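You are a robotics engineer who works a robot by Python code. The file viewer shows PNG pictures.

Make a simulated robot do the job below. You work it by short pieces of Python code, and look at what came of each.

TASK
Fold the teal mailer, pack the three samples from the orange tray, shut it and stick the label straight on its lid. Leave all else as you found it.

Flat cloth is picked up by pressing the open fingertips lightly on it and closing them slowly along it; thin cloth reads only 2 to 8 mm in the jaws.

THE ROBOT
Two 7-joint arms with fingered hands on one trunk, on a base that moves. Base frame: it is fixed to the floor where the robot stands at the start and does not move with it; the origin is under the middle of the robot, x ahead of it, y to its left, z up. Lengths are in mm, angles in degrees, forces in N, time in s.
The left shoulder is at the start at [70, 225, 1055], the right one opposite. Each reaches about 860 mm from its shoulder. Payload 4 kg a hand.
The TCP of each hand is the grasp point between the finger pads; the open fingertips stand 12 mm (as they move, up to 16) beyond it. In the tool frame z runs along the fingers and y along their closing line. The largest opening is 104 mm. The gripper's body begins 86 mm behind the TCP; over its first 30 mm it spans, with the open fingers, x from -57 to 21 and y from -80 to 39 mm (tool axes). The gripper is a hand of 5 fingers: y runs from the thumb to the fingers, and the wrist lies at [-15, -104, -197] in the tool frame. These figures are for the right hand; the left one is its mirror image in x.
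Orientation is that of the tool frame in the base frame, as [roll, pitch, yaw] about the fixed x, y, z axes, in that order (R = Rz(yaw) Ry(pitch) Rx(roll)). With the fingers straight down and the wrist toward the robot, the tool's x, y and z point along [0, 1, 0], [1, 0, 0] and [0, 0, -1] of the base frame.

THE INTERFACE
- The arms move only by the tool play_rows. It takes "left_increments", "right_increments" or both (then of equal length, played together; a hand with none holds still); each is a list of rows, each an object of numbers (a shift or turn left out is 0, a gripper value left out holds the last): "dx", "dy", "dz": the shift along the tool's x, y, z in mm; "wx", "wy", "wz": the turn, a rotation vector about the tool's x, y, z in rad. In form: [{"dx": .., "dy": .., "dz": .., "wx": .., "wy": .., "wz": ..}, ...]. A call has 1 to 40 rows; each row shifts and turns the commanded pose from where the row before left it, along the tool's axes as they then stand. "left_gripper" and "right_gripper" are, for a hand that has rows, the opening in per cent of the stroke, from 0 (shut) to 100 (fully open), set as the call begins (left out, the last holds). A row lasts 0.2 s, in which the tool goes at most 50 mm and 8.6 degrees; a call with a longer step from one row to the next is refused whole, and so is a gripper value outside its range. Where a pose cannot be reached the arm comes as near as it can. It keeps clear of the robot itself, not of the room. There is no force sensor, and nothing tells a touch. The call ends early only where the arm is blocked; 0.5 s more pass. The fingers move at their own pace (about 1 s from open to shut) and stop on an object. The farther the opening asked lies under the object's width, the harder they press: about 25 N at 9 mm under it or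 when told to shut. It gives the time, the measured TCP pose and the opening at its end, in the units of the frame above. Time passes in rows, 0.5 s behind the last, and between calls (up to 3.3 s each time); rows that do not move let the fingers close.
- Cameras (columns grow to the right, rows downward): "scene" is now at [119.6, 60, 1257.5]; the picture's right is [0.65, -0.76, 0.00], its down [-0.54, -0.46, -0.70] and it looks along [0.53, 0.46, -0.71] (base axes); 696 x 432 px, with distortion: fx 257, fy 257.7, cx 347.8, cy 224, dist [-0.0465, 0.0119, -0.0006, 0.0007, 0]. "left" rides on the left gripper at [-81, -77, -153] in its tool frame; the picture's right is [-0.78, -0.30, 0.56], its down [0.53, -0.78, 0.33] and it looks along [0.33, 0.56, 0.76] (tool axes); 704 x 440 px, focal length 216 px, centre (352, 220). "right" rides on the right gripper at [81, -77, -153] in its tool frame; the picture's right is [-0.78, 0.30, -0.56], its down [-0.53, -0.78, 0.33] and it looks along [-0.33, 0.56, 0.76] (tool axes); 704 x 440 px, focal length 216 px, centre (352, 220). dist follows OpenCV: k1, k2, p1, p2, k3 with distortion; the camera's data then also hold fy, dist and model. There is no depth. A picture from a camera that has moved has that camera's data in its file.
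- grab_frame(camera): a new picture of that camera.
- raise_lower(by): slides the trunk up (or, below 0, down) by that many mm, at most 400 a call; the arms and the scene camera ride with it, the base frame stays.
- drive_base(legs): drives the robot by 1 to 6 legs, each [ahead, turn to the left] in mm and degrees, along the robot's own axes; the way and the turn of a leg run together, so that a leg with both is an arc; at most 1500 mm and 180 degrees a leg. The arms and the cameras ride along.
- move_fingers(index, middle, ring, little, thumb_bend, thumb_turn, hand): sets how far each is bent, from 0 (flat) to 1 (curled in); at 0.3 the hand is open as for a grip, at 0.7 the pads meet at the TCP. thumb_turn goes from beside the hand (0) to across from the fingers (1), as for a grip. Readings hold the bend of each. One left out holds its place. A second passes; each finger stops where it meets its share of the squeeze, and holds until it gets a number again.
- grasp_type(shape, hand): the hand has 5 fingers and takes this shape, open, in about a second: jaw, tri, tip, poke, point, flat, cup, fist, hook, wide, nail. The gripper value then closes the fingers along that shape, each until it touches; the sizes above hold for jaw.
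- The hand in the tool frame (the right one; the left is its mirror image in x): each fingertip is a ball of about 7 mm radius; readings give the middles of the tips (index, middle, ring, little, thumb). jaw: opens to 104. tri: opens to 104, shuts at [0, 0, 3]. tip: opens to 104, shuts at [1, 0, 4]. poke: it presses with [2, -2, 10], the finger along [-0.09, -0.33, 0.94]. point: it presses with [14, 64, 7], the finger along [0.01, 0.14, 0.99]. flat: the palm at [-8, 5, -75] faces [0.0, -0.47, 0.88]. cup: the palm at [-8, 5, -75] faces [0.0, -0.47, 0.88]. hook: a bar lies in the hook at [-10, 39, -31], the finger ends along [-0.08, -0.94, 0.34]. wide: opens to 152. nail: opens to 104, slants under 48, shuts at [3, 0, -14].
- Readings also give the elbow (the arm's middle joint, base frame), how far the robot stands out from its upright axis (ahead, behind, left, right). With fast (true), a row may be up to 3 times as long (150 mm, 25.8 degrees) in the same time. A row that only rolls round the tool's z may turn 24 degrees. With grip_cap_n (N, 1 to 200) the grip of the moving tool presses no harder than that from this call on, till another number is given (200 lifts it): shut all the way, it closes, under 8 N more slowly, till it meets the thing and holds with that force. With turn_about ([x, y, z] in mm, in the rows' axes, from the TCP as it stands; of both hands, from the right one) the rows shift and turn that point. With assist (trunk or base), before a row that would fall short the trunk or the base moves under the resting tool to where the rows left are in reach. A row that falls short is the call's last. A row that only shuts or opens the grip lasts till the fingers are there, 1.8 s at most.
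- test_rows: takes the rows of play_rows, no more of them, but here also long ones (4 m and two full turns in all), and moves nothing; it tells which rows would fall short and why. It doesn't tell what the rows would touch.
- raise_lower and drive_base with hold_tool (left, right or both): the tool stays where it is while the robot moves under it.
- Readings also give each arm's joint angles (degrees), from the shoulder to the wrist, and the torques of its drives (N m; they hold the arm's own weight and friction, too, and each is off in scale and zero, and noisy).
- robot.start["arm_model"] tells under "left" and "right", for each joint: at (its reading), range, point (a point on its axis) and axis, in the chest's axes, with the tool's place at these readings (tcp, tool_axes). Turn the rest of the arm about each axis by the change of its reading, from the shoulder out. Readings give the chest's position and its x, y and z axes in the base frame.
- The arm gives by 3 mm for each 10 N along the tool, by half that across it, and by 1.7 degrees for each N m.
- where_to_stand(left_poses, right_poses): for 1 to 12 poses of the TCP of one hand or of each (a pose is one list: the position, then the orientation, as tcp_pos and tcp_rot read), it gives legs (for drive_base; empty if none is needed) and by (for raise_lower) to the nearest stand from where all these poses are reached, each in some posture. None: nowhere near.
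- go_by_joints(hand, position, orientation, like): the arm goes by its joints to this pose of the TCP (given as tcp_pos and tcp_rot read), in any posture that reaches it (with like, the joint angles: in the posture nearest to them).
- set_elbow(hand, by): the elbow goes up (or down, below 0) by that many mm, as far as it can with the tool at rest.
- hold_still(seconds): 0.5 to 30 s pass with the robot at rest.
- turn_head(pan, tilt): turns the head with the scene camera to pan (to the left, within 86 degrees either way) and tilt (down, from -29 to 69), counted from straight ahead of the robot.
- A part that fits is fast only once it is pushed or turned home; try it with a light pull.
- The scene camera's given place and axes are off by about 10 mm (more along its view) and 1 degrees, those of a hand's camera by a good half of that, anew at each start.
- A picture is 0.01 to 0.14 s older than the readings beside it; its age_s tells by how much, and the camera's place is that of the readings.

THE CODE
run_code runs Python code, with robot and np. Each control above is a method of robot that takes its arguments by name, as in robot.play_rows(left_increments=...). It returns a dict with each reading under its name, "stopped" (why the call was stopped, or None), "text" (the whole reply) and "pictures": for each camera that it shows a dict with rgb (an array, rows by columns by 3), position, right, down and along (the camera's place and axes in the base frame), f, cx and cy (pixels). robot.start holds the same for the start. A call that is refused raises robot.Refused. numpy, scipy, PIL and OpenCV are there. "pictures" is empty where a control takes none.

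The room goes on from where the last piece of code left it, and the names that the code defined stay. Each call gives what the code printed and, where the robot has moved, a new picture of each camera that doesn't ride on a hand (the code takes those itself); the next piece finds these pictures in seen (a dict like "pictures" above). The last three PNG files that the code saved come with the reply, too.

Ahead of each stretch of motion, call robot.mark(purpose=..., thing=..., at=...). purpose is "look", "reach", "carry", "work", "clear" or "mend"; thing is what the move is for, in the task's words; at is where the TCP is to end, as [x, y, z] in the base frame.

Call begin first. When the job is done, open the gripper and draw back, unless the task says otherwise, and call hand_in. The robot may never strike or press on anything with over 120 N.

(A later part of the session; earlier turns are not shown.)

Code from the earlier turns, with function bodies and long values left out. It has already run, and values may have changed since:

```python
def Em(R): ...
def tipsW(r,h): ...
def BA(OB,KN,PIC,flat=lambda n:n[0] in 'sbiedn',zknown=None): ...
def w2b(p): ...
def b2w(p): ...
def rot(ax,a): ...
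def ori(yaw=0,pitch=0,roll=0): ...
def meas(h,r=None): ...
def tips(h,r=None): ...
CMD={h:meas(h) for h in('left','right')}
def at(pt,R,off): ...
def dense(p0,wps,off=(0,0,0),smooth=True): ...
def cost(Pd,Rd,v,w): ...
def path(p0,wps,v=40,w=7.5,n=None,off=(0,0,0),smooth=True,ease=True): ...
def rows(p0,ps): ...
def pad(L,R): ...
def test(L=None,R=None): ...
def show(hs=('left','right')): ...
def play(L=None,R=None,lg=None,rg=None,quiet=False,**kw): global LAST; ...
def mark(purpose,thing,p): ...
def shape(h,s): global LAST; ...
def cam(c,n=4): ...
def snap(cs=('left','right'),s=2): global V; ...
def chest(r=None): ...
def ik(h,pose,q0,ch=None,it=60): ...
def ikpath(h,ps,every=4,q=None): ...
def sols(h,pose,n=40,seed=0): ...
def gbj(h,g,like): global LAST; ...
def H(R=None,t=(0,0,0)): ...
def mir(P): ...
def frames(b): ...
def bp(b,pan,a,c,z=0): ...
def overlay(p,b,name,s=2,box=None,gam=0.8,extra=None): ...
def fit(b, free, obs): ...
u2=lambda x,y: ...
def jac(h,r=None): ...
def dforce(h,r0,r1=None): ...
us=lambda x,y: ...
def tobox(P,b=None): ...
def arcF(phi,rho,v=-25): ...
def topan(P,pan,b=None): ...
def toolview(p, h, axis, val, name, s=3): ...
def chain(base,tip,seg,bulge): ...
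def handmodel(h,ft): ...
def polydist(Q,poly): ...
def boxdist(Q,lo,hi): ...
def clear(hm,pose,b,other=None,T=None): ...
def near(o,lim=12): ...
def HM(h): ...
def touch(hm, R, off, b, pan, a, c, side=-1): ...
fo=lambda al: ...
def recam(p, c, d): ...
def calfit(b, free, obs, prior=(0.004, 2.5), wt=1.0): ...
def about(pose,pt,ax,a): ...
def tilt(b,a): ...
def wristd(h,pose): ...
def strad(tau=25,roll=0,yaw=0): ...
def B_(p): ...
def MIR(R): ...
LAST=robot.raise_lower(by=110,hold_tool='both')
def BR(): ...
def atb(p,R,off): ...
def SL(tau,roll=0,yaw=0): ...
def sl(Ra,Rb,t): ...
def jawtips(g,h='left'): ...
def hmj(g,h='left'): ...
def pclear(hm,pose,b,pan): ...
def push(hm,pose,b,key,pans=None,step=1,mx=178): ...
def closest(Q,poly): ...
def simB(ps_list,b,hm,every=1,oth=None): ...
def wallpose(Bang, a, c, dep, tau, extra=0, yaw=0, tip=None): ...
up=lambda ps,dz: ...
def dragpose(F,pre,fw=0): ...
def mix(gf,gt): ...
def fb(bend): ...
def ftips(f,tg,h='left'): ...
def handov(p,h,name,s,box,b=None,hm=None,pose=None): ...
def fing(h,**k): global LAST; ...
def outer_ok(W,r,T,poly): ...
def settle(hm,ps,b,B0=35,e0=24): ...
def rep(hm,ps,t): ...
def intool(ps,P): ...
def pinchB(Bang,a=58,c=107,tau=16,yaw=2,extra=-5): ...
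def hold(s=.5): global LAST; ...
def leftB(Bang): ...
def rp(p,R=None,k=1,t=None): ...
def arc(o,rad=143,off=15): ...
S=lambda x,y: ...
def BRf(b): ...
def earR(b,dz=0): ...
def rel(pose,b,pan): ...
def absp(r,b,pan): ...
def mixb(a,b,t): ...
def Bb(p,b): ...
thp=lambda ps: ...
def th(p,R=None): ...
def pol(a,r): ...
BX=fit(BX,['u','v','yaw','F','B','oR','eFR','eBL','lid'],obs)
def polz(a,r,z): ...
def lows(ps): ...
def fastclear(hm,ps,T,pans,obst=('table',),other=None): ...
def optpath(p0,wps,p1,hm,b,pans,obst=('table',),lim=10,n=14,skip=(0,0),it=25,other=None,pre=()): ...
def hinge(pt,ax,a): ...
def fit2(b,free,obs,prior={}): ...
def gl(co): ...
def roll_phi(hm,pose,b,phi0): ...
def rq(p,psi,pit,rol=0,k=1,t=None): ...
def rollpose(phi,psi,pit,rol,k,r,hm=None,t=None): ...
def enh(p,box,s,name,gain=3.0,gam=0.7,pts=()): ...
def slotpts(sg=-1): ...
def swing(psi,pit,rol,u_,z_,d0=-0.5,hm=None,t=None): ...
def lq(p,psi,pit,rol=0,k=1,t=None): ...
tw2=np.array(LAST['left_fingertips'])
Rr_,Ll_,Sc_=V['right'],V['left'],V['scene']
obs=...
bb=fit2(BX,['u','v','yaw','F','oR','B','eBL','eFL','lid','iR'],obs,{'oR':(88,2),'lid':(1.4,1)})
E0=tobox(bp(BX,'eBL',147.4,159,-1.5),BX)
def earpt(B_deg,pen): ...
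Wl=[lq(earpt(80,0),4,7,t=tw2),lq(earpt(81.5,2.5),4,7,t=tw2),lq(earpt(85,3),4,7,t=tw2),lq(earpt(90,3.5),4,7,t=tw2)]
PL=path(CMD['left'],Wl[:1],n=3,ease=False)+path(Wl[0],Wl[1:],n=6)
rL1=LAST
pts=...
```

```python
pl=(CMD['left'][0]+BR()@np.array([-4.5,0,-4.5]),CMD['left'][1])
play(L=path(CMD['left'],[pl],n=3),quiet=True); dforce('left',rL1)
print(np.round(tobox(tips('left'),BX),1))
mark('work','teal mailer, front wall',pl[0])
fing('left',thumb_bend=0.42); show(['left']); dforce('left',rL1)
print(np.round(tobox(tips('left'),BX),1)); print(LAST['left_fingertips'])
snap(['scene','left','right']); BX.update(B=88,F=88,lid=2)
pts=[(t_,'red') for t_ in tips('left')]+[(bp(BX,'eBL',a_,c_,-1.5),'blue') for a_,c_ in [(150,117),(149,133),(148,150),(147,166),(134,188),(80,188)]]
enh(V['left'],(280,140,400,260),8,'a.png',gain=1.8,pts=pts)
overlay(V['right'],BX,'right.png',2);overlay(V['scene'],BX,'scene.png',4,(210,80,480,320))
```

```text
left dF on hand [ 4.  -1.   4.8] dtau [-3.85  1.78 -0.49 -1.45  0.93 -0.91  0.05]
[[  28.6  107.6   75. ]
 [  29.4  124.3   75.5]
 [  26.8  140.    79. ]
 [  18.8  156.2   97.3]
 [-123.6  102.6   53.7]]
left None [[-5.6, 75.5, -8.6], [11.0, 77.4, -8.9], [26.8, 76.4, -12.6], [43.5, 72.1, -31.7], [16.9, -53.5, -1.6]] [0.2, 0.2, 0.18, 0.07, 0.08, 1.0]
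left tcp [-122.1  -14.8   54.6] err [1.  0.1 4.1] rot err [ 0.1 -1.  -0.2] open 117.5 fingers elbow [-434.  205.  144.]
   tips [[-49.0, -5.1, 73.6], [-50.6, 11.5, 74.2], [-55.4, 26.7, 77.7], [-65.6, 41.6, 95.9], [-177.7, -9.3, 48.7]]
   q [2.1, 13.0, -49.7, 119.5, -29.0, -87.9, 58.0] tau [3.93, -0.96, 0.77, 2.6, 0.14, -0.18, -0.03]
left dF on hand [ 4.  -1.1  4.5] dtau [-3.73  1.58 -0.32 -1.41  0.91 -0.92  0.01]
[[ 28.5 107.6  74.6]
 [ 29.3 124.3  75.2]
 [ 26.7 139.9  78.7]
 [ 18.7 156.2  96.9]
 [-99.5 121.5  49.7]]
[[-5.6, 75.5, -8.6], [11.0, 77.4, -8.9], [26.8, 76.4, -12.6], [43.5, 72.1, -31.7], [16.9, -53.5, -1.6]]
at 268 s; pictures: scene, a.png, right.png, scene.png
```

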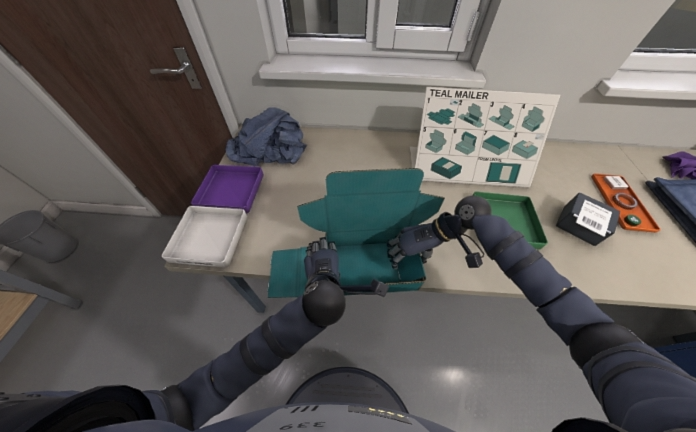

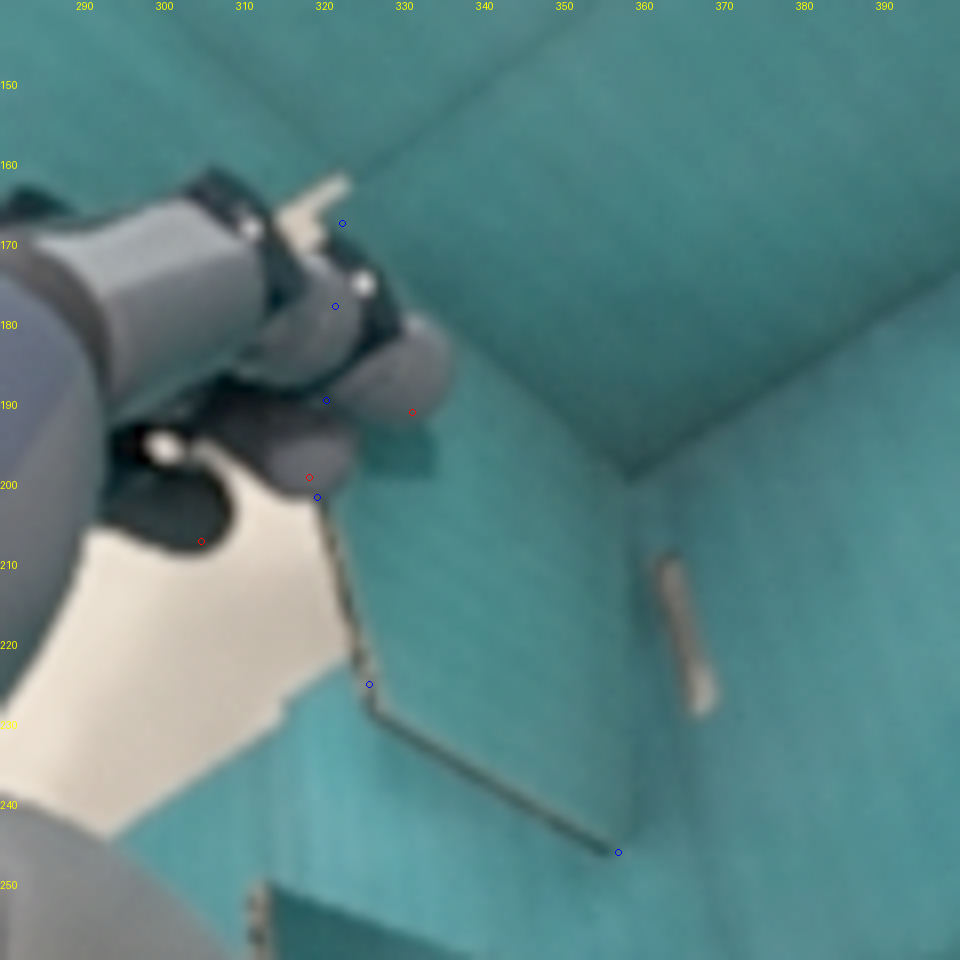

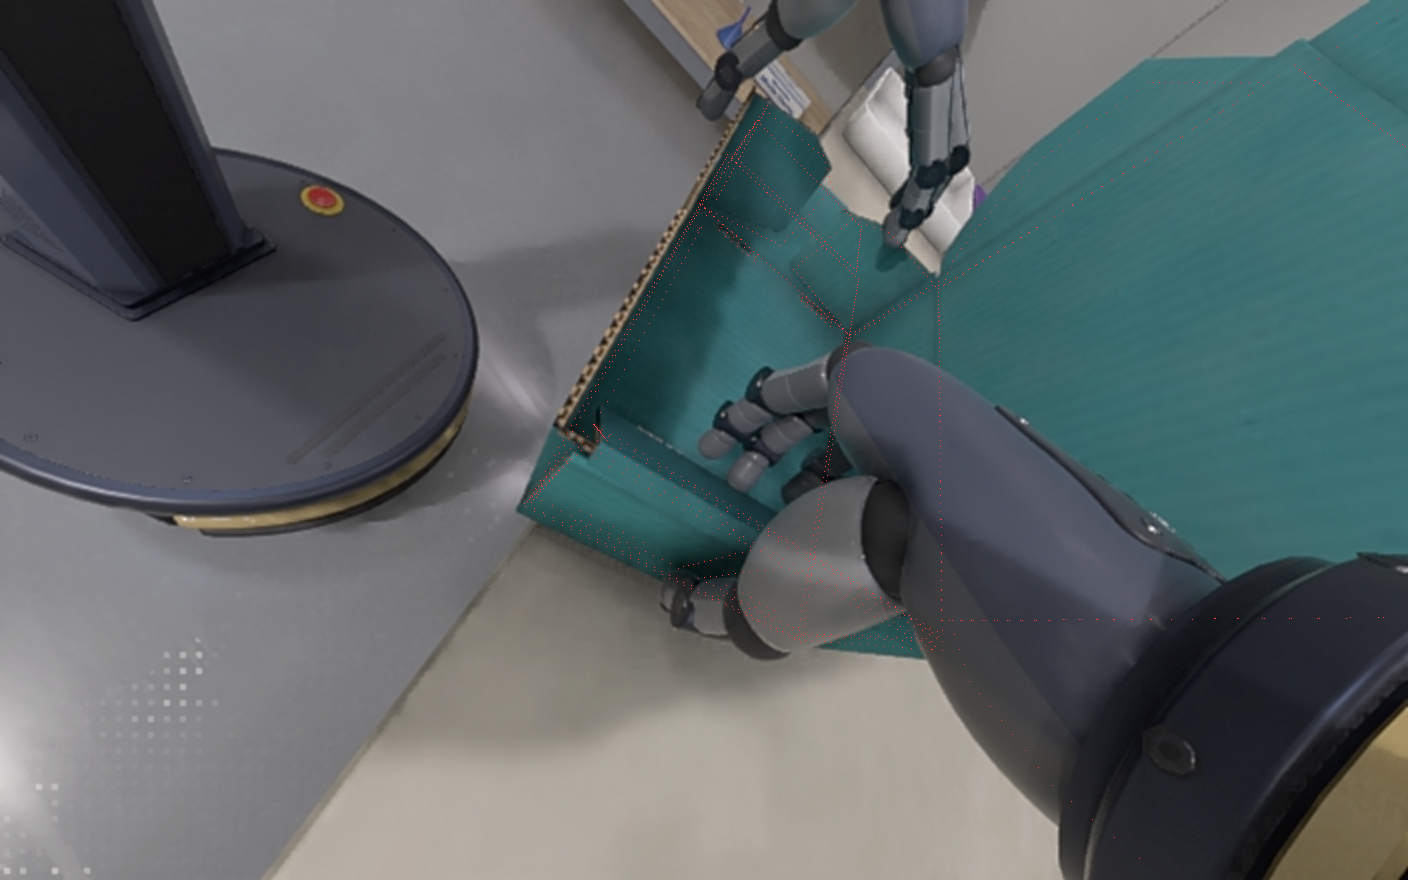

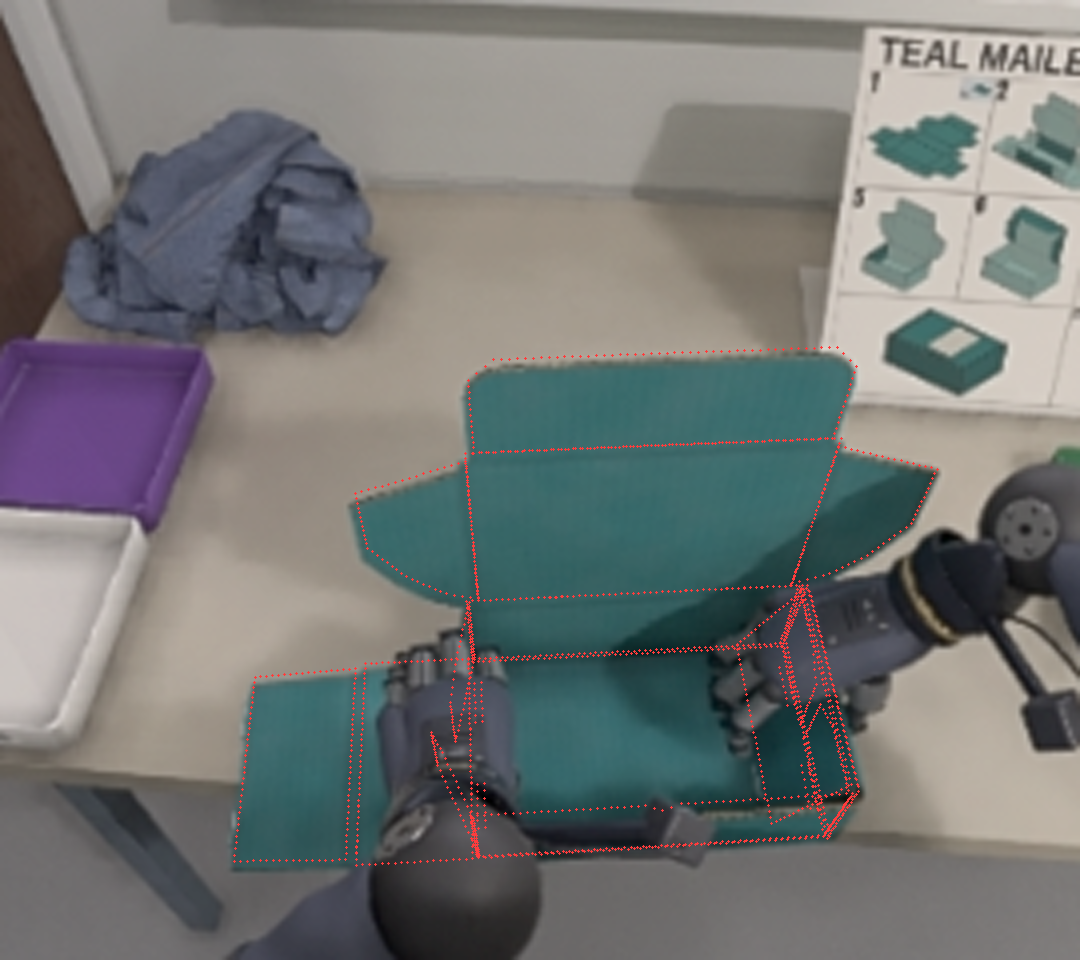

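```python
fing('left',thumb_bend=0.43,thumb_turn=0.99); dforce('left',rL1)
print(np.round(tobox(tips('left'),BX),1)); print(LAST['left_fingertips'])
snap(['scene','left','right'])
overlay(V['left'],BX,'left.png',2)
overlay(V['right'],BX,'right.png',2);overlay(V['scene'],BX,'scene.png',4,(210,80,480,320))
```

```text
left None [[-5.6, 75.5, -8.6], [11.0, 77.4, -8.9], [26.8, 76.4, -12.6], [43.5, 72.1, -31.7], [3.8, -54.1, 2.5]] [0.2, 0.2, 0.18, 0.07, 0.11, 1.0]
left dF on hand [ 4.1 -1.1  4.5] dtau [-3.68  1.32 -0.3  -1.52  0.91 -0.99  0.01]
[[ 28.6 107.7  74.6]
 [ 29.3 124.3  75.2]
 [ 26.7 140.   78.7]
 [ 18.7 156.2  96.9]
 [-98.6 108.6  45.6]]
[[-5.6, 75.5, -8.6], [11.0, 77.4, -8.9], [26.8, 76.4, -12.6], [43.5, 72.1, -31.7], [3.8, -54.1, 2.5]]
at 269 s; pictures: scene, left.png, right.png, scene.png
```

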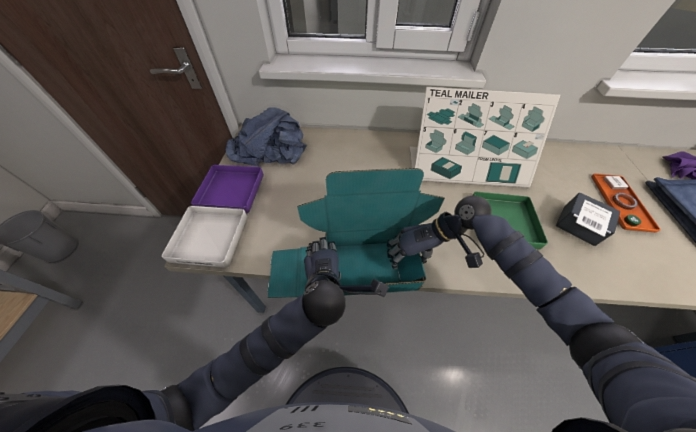

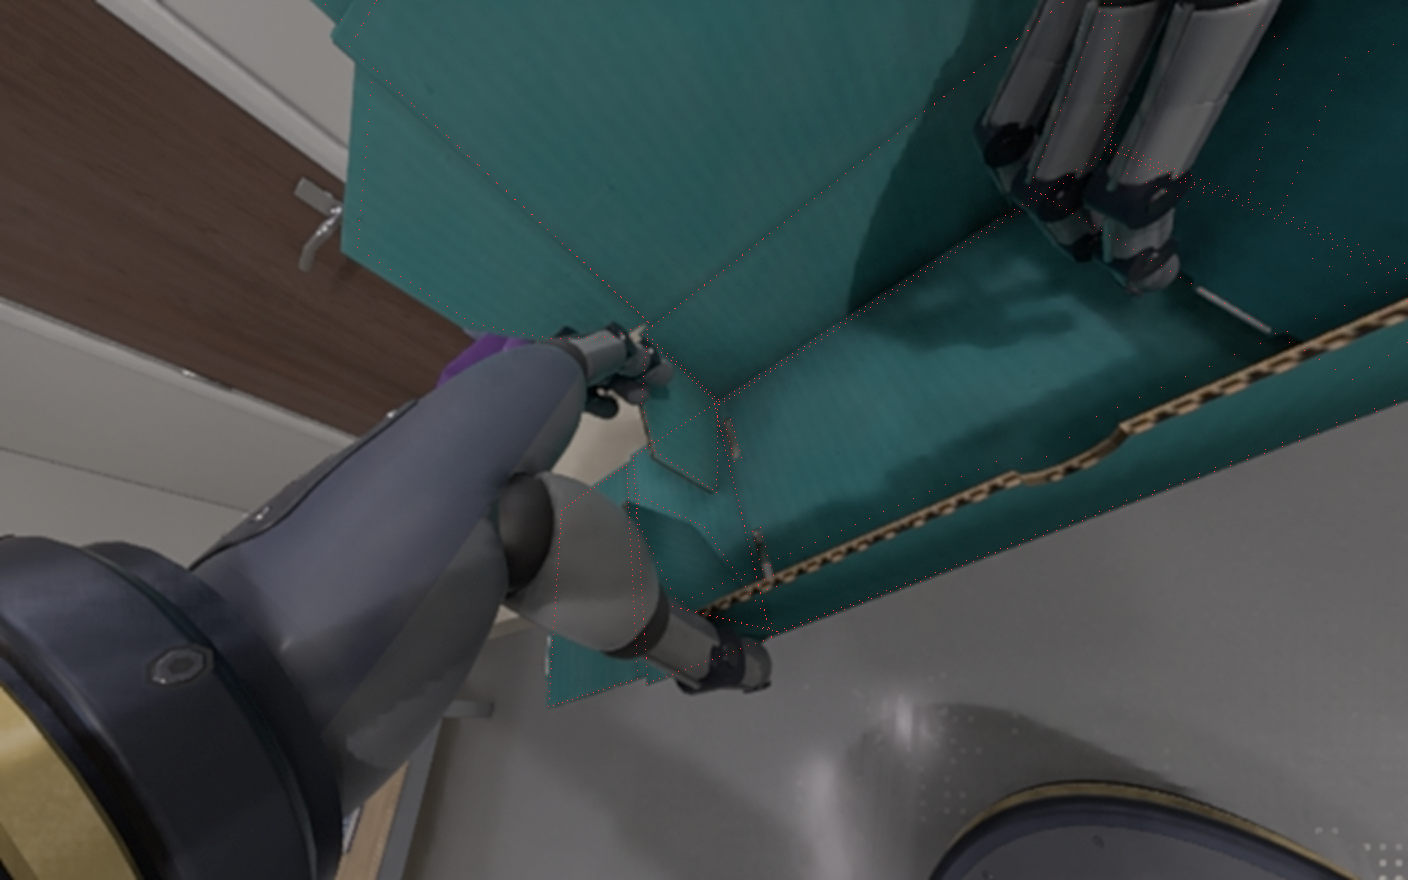

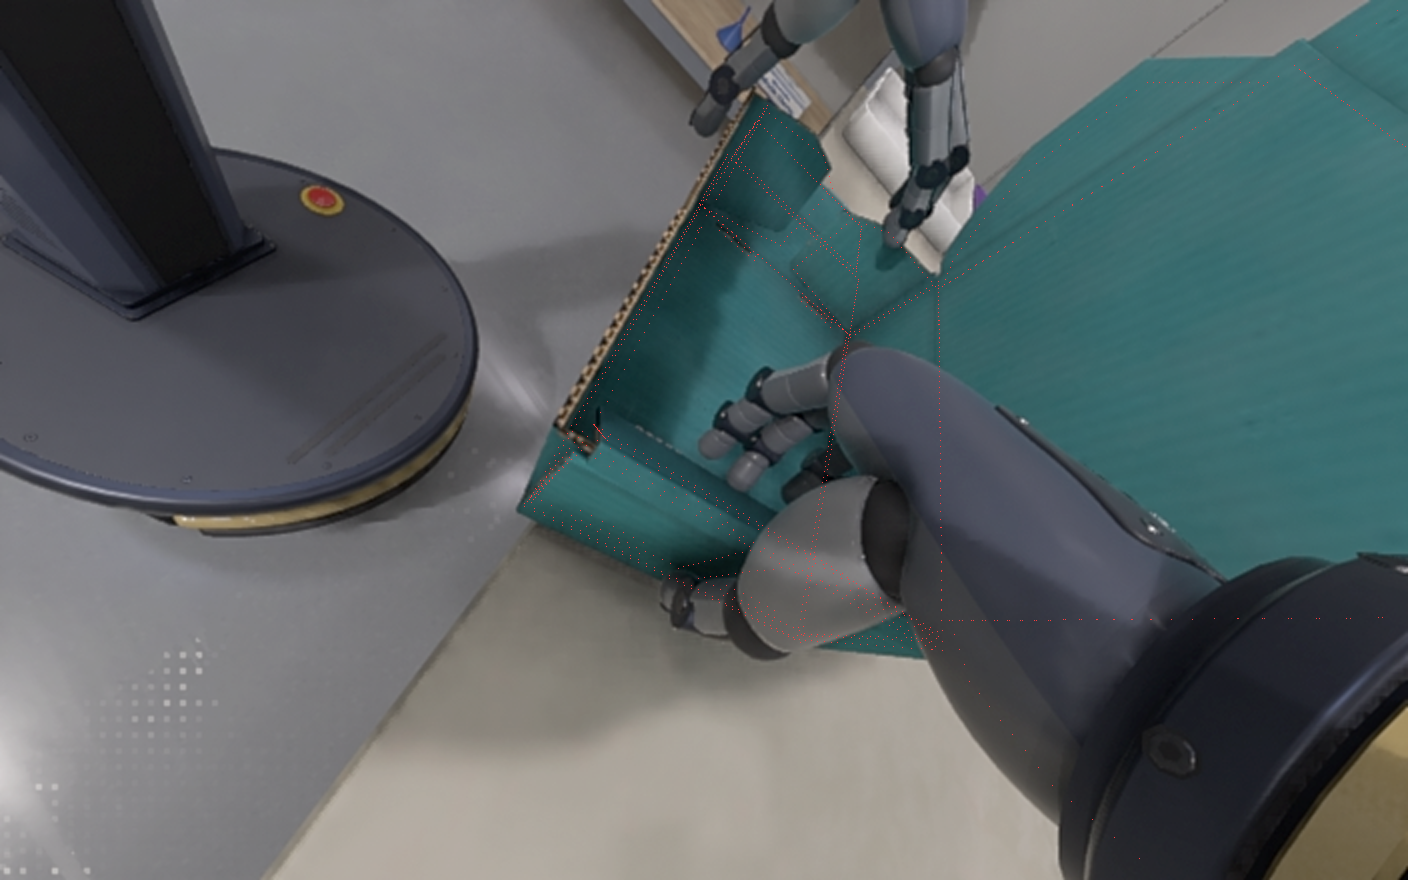

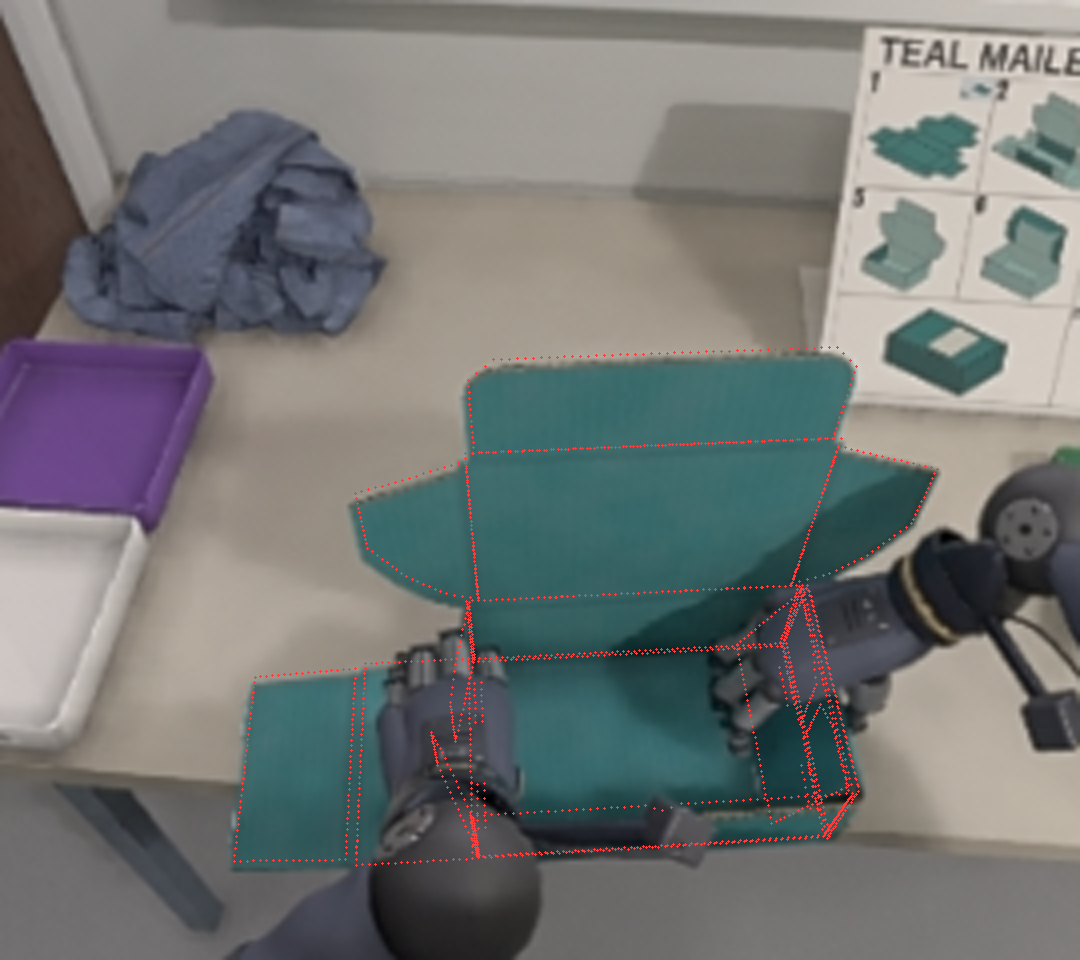

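```python
fing('left',thumb_bend=0.49); dforce('left',rL1)
print(np.round(tobox(tips('left'),BX),1)); print(LAST['left_fingertips'])
snap(['scene','left','right'])
overlay(V['left'],BX,'left.png',2)
overlay(V['right'],BX,'right.png',2);overlay(V['scene'],BX,'scene.png',4,(210,80,480,320))
```

```text
left None [[-5.6, 75.5, -8.6], [11.0, 77.4, -8.9], [26.8, 76.4, -12.6], [43.5, 72.1, -31.7], [-2.1, -54.9, 0.8]] [0.2, 0.2, 0.18, 0.07, 0.11, 1.0]
left dF on hand [ 3.7 -0.9  4.4] dtau [-3.56  1.25 -0.36 -1.48  0.86 -0.88  0.01]
[[ 28.6 107.7  74.6]
 [ 29.3 124.3  75.2]
 [ 26.7 140.   78.7]
 [ 18.7 156.2  96.9]
 [-99.2 102.6  47.2]]
[[-5.6, 75.5, -8.6], [11.0, 77.4, -8.9], [26.8, 76.4, -12.6], [43.5, 72.1, -31.7], [-2.1, -54.9, 0.8]]
at 270 s; pictures: scene, left.png, right.png, scene.png
```

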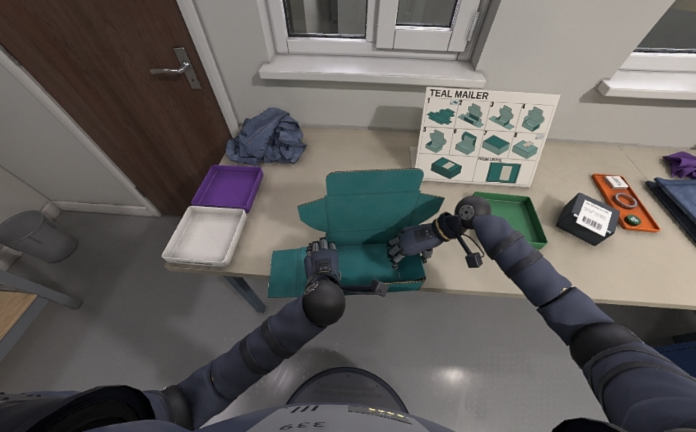

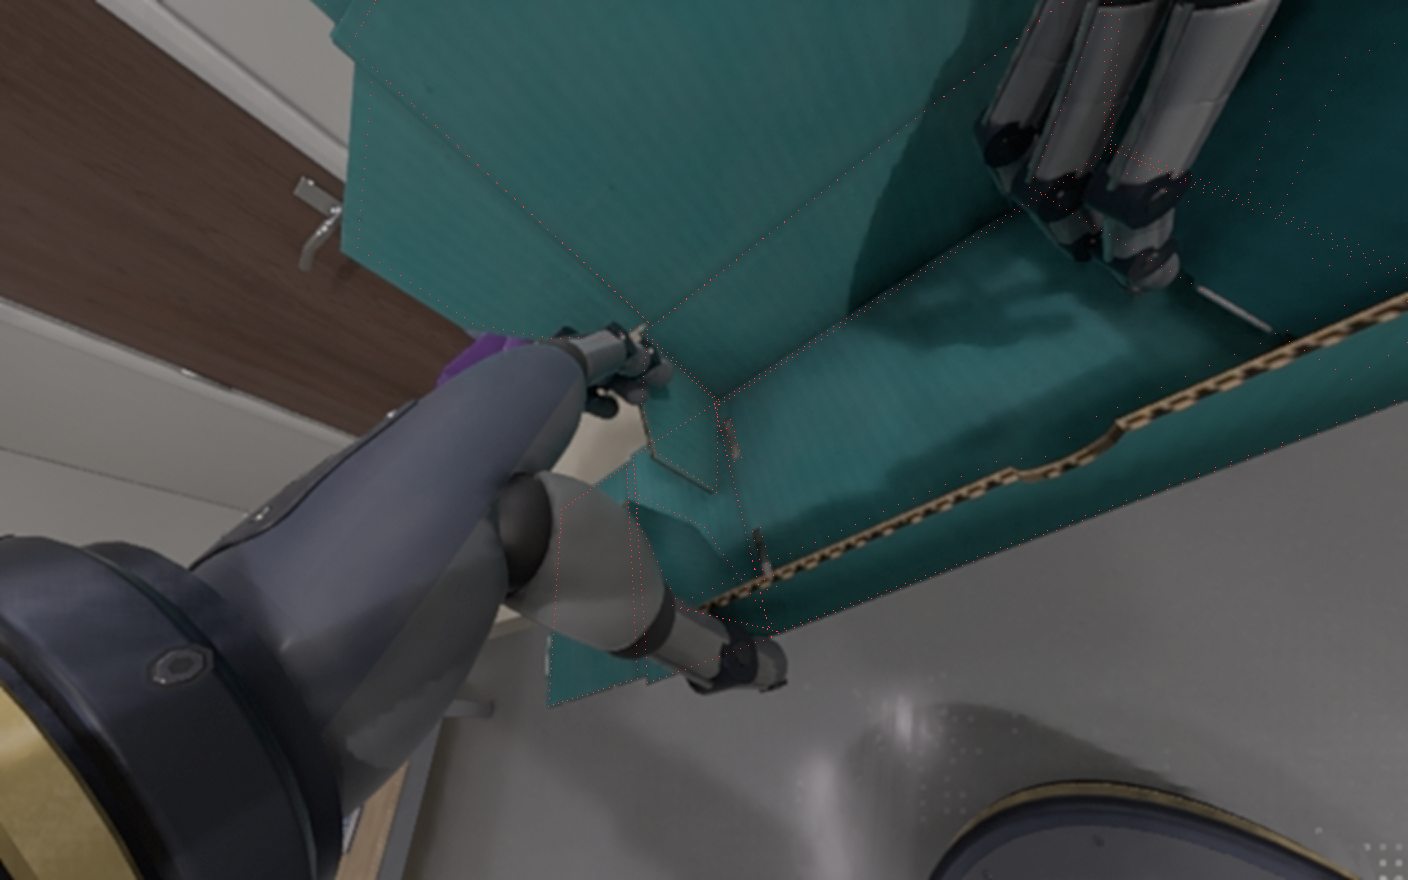

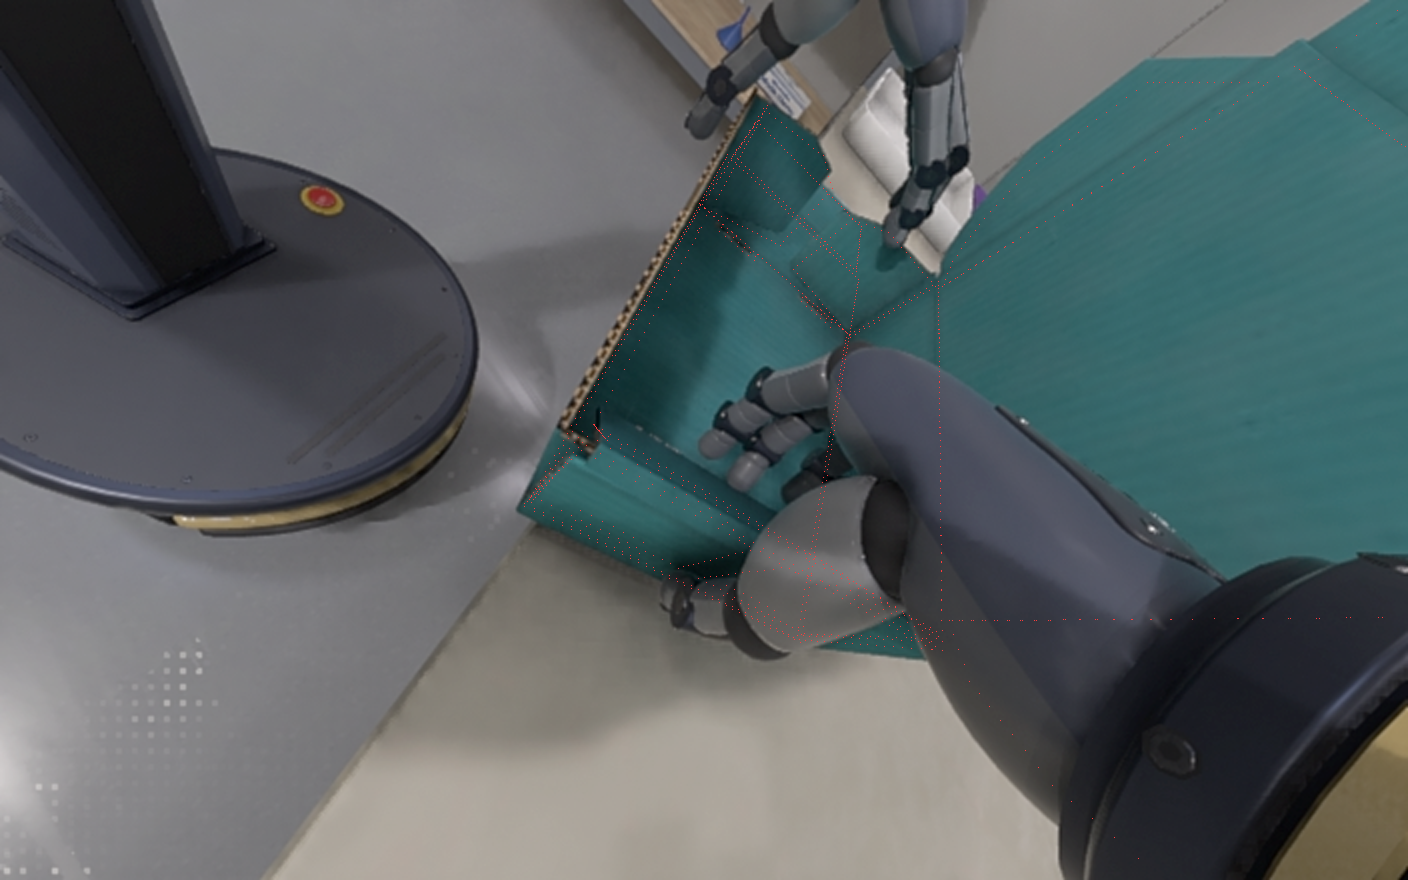

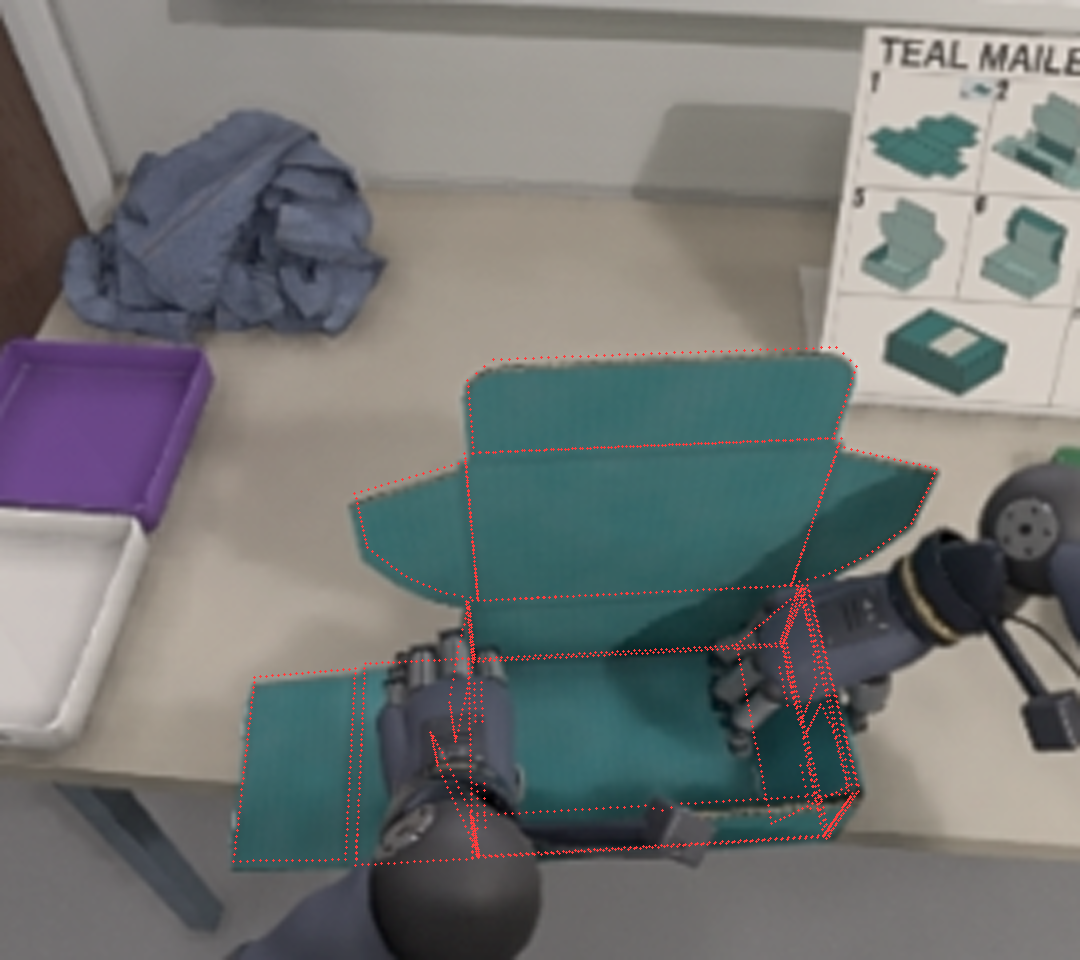

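```python
pl=about(CMD['left'],tips('left')[1]-[0,0,4],BR()[:,1],7.5)
tl_=np.array(LAST['left_fingertips']); print(np.round(tobox((pl[1]@tl_.T).T+pl[0],BX),1))
play(L=path(CMD['left'],[pl],n=4),quiet=True)
print(np.round(tobox(tips('left'),BX),1))
fing('left',thumb_bend=0.45); dforce('left',rL1)
print(np.round(tobox(tips('left'),BX),1)); print(LAST['left_fingertips'])
snap(['scene','left','right'])
overlay(V['left'],BX,'left.png',2)
overlay(V['right'],BX,'right.png',2);overlay(V['scene'],BX,'scene.png',4,(210,80,480,320))
```

```text
[[  27.7  107.8   69.5]
 [  28.4  124.5   69.9]
 [  26.4  140.2   73.8]
 [  21.1  156.4   93. ]
 [-102.8  102.4   61.2]]
[[  28.4  107.8   75.1]
 [  30.   125.1   74.7]
 [  27.1  140.1   79.4]
 [  21.5  156.3   98.6]
 [-102.5  105.    63.6]]
left None [[-5.6, 75.5, -8.6], [11.5, 78.3, -8.0], [26.8, 76.4, -12.6], [43.5, 72.1, -31.7], [-2.3, -53.2, 2.0]] [0.2, 0.2, 0.18, 0.07, 0.33, 1.0]
left dF on hand [ 5.4 -0.7  4.4] dtau [-3.65  0.95 -0.42 -1.56  1.1  -1.25 -0.01]
[[  28.4  107.8   75.1]
 [  30.   125.1   74.7]
 [  27.1  140.1   79.4]
 [  21.5  156.3   98.6]
 [-100.1  102.7   62.9]]
[[-5.6, 75.5, -8.6], [11.5, 78.3, -8.0], [26.8, 76.4, -12.6], [43.5, 72.1, -31.7], [-2.3, -53.2, 2.0]]
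at 273 s; pictures: scene, left.png, right.png, scene.png
```

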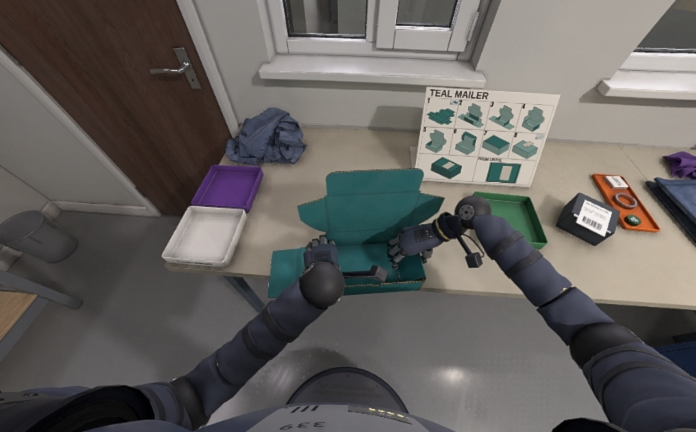

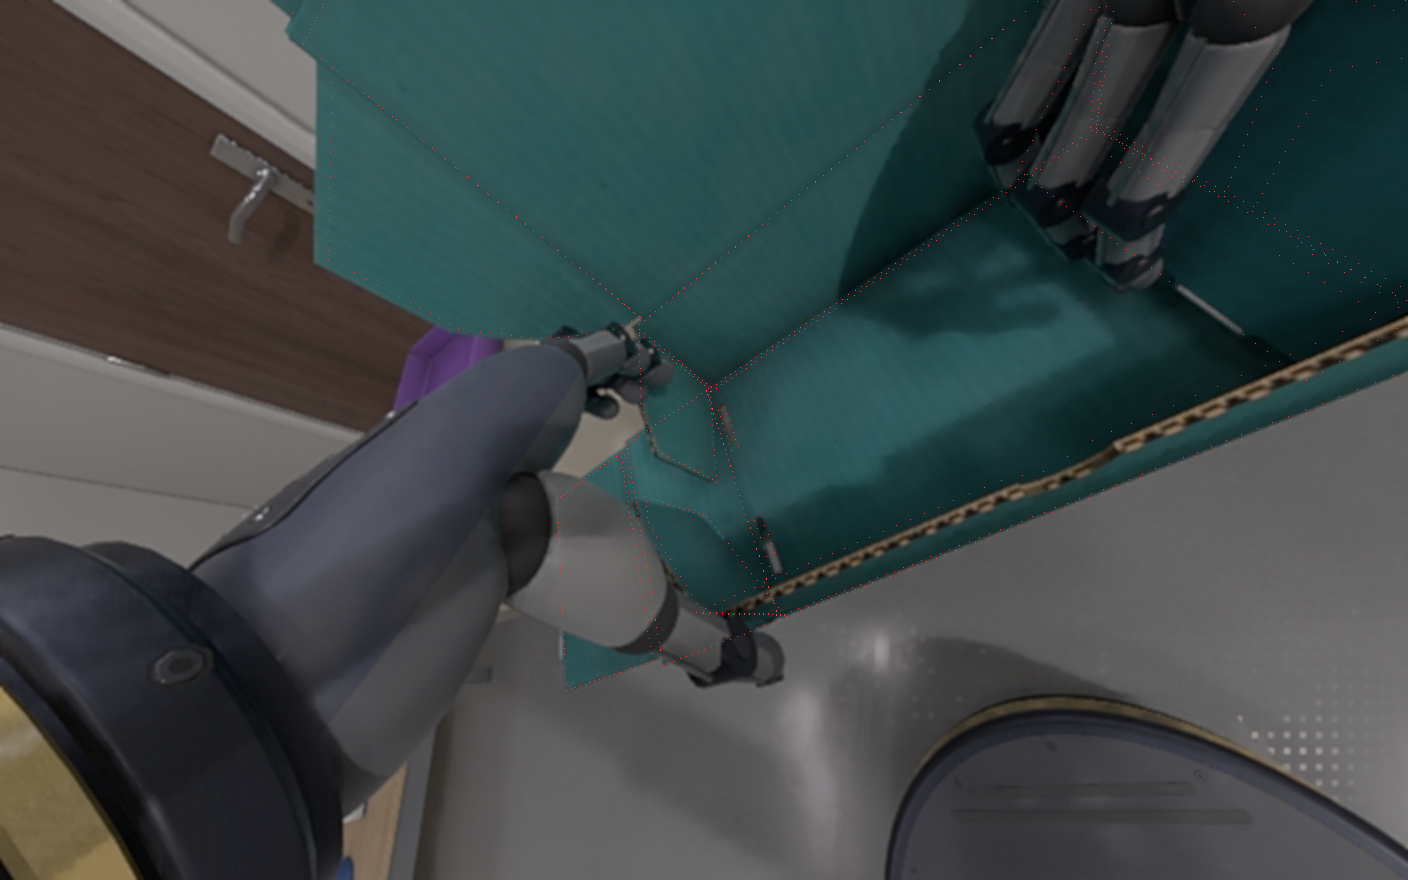

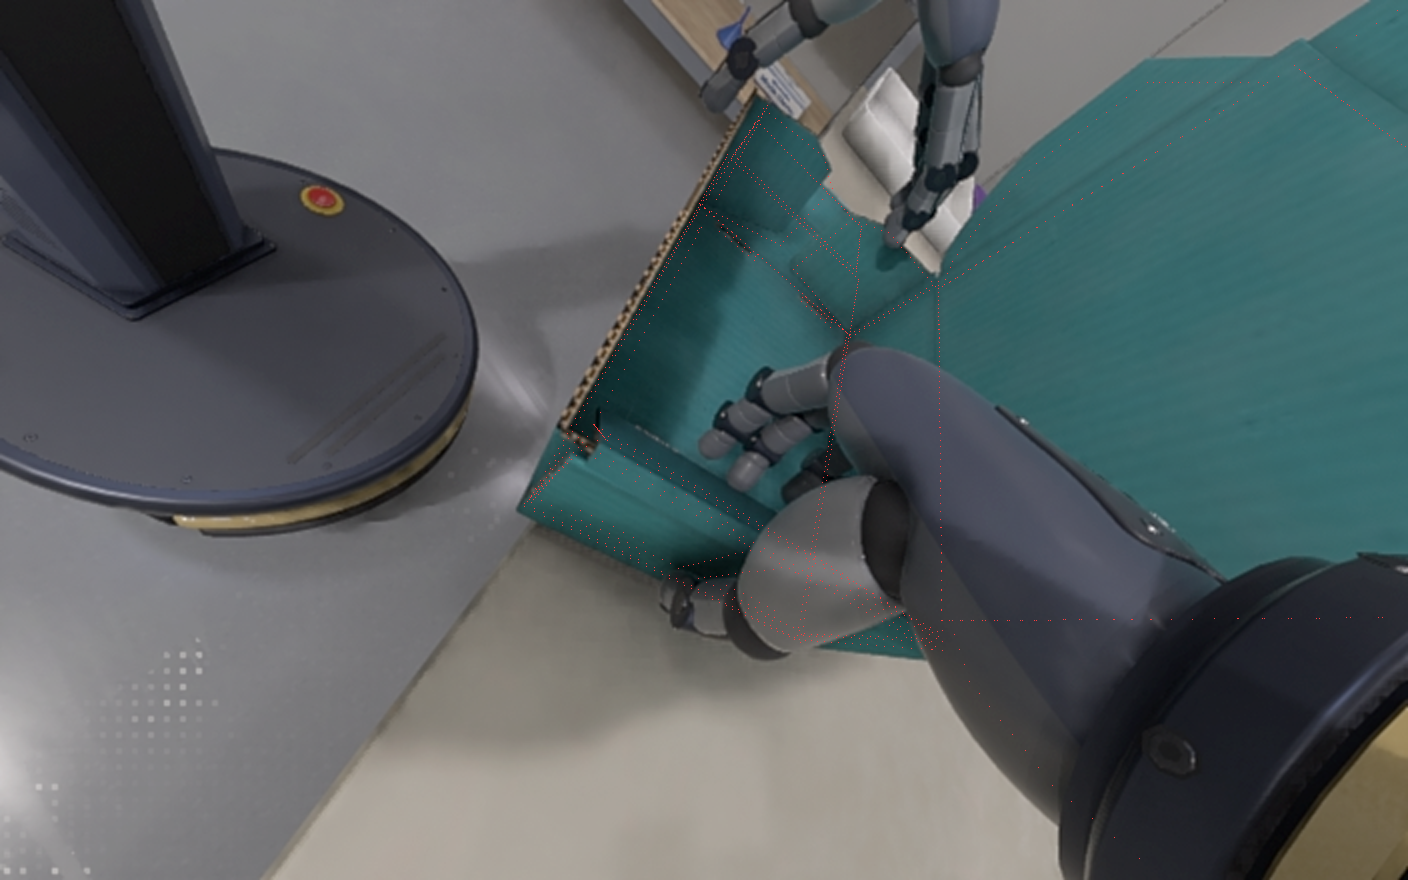

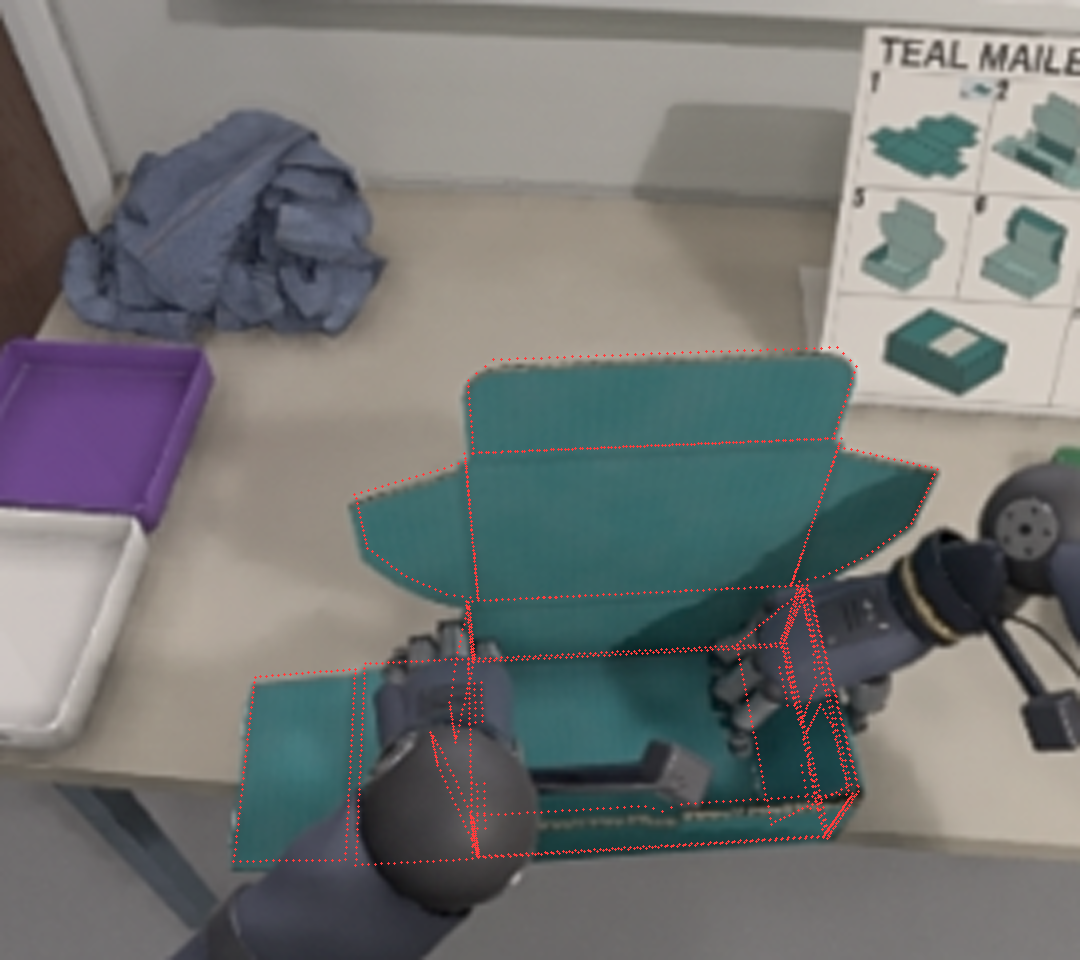

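```python
fing('left',thumb_bend=0.47); dforce('left',rL1)
print(np.round(tobox(tips('left'),BX),1)); print(LAST['left_fingertips'])
snap(['scene','left','right'])
overlay(V['left'],BX,'left.png',2)
enh(V['right'],(320,0,500,150),6,'b.png',gain=1.5)
```

```text
left None [[-5.6, 75.5, -8.6], [11.5, 78.3, -8.0], [26.8, 76.4, -12.6], [43.5, 72.1, -31.7], [-1.1, -52.0, 2.2]] [0.2, 0.2, 0.18, 0.07, 0.33, 1.0]
left dF on hand [ 4.8 -0.7  4.7] dtau [-3.37  1.   -0.32 -1.71  1.08 -1.21  0.  ]
[[ 28.4 107.8  75.1]
 [ 30.  125.1  74.7]
 [ 27.1 140.1  79.4]
 [ 21.5 156.3  98.6]
 [-99.  104.   62.8]]
[[-5.6, 75.5, -8.6], [11.5, 78.3, -8.0], [26.8, 76.4, -12.6], [43.5, 72.1, -31.7], [-1.1, -52.0, 2.2]]
at 274 s; pictures: scene, right.png, left.png, b.png
```

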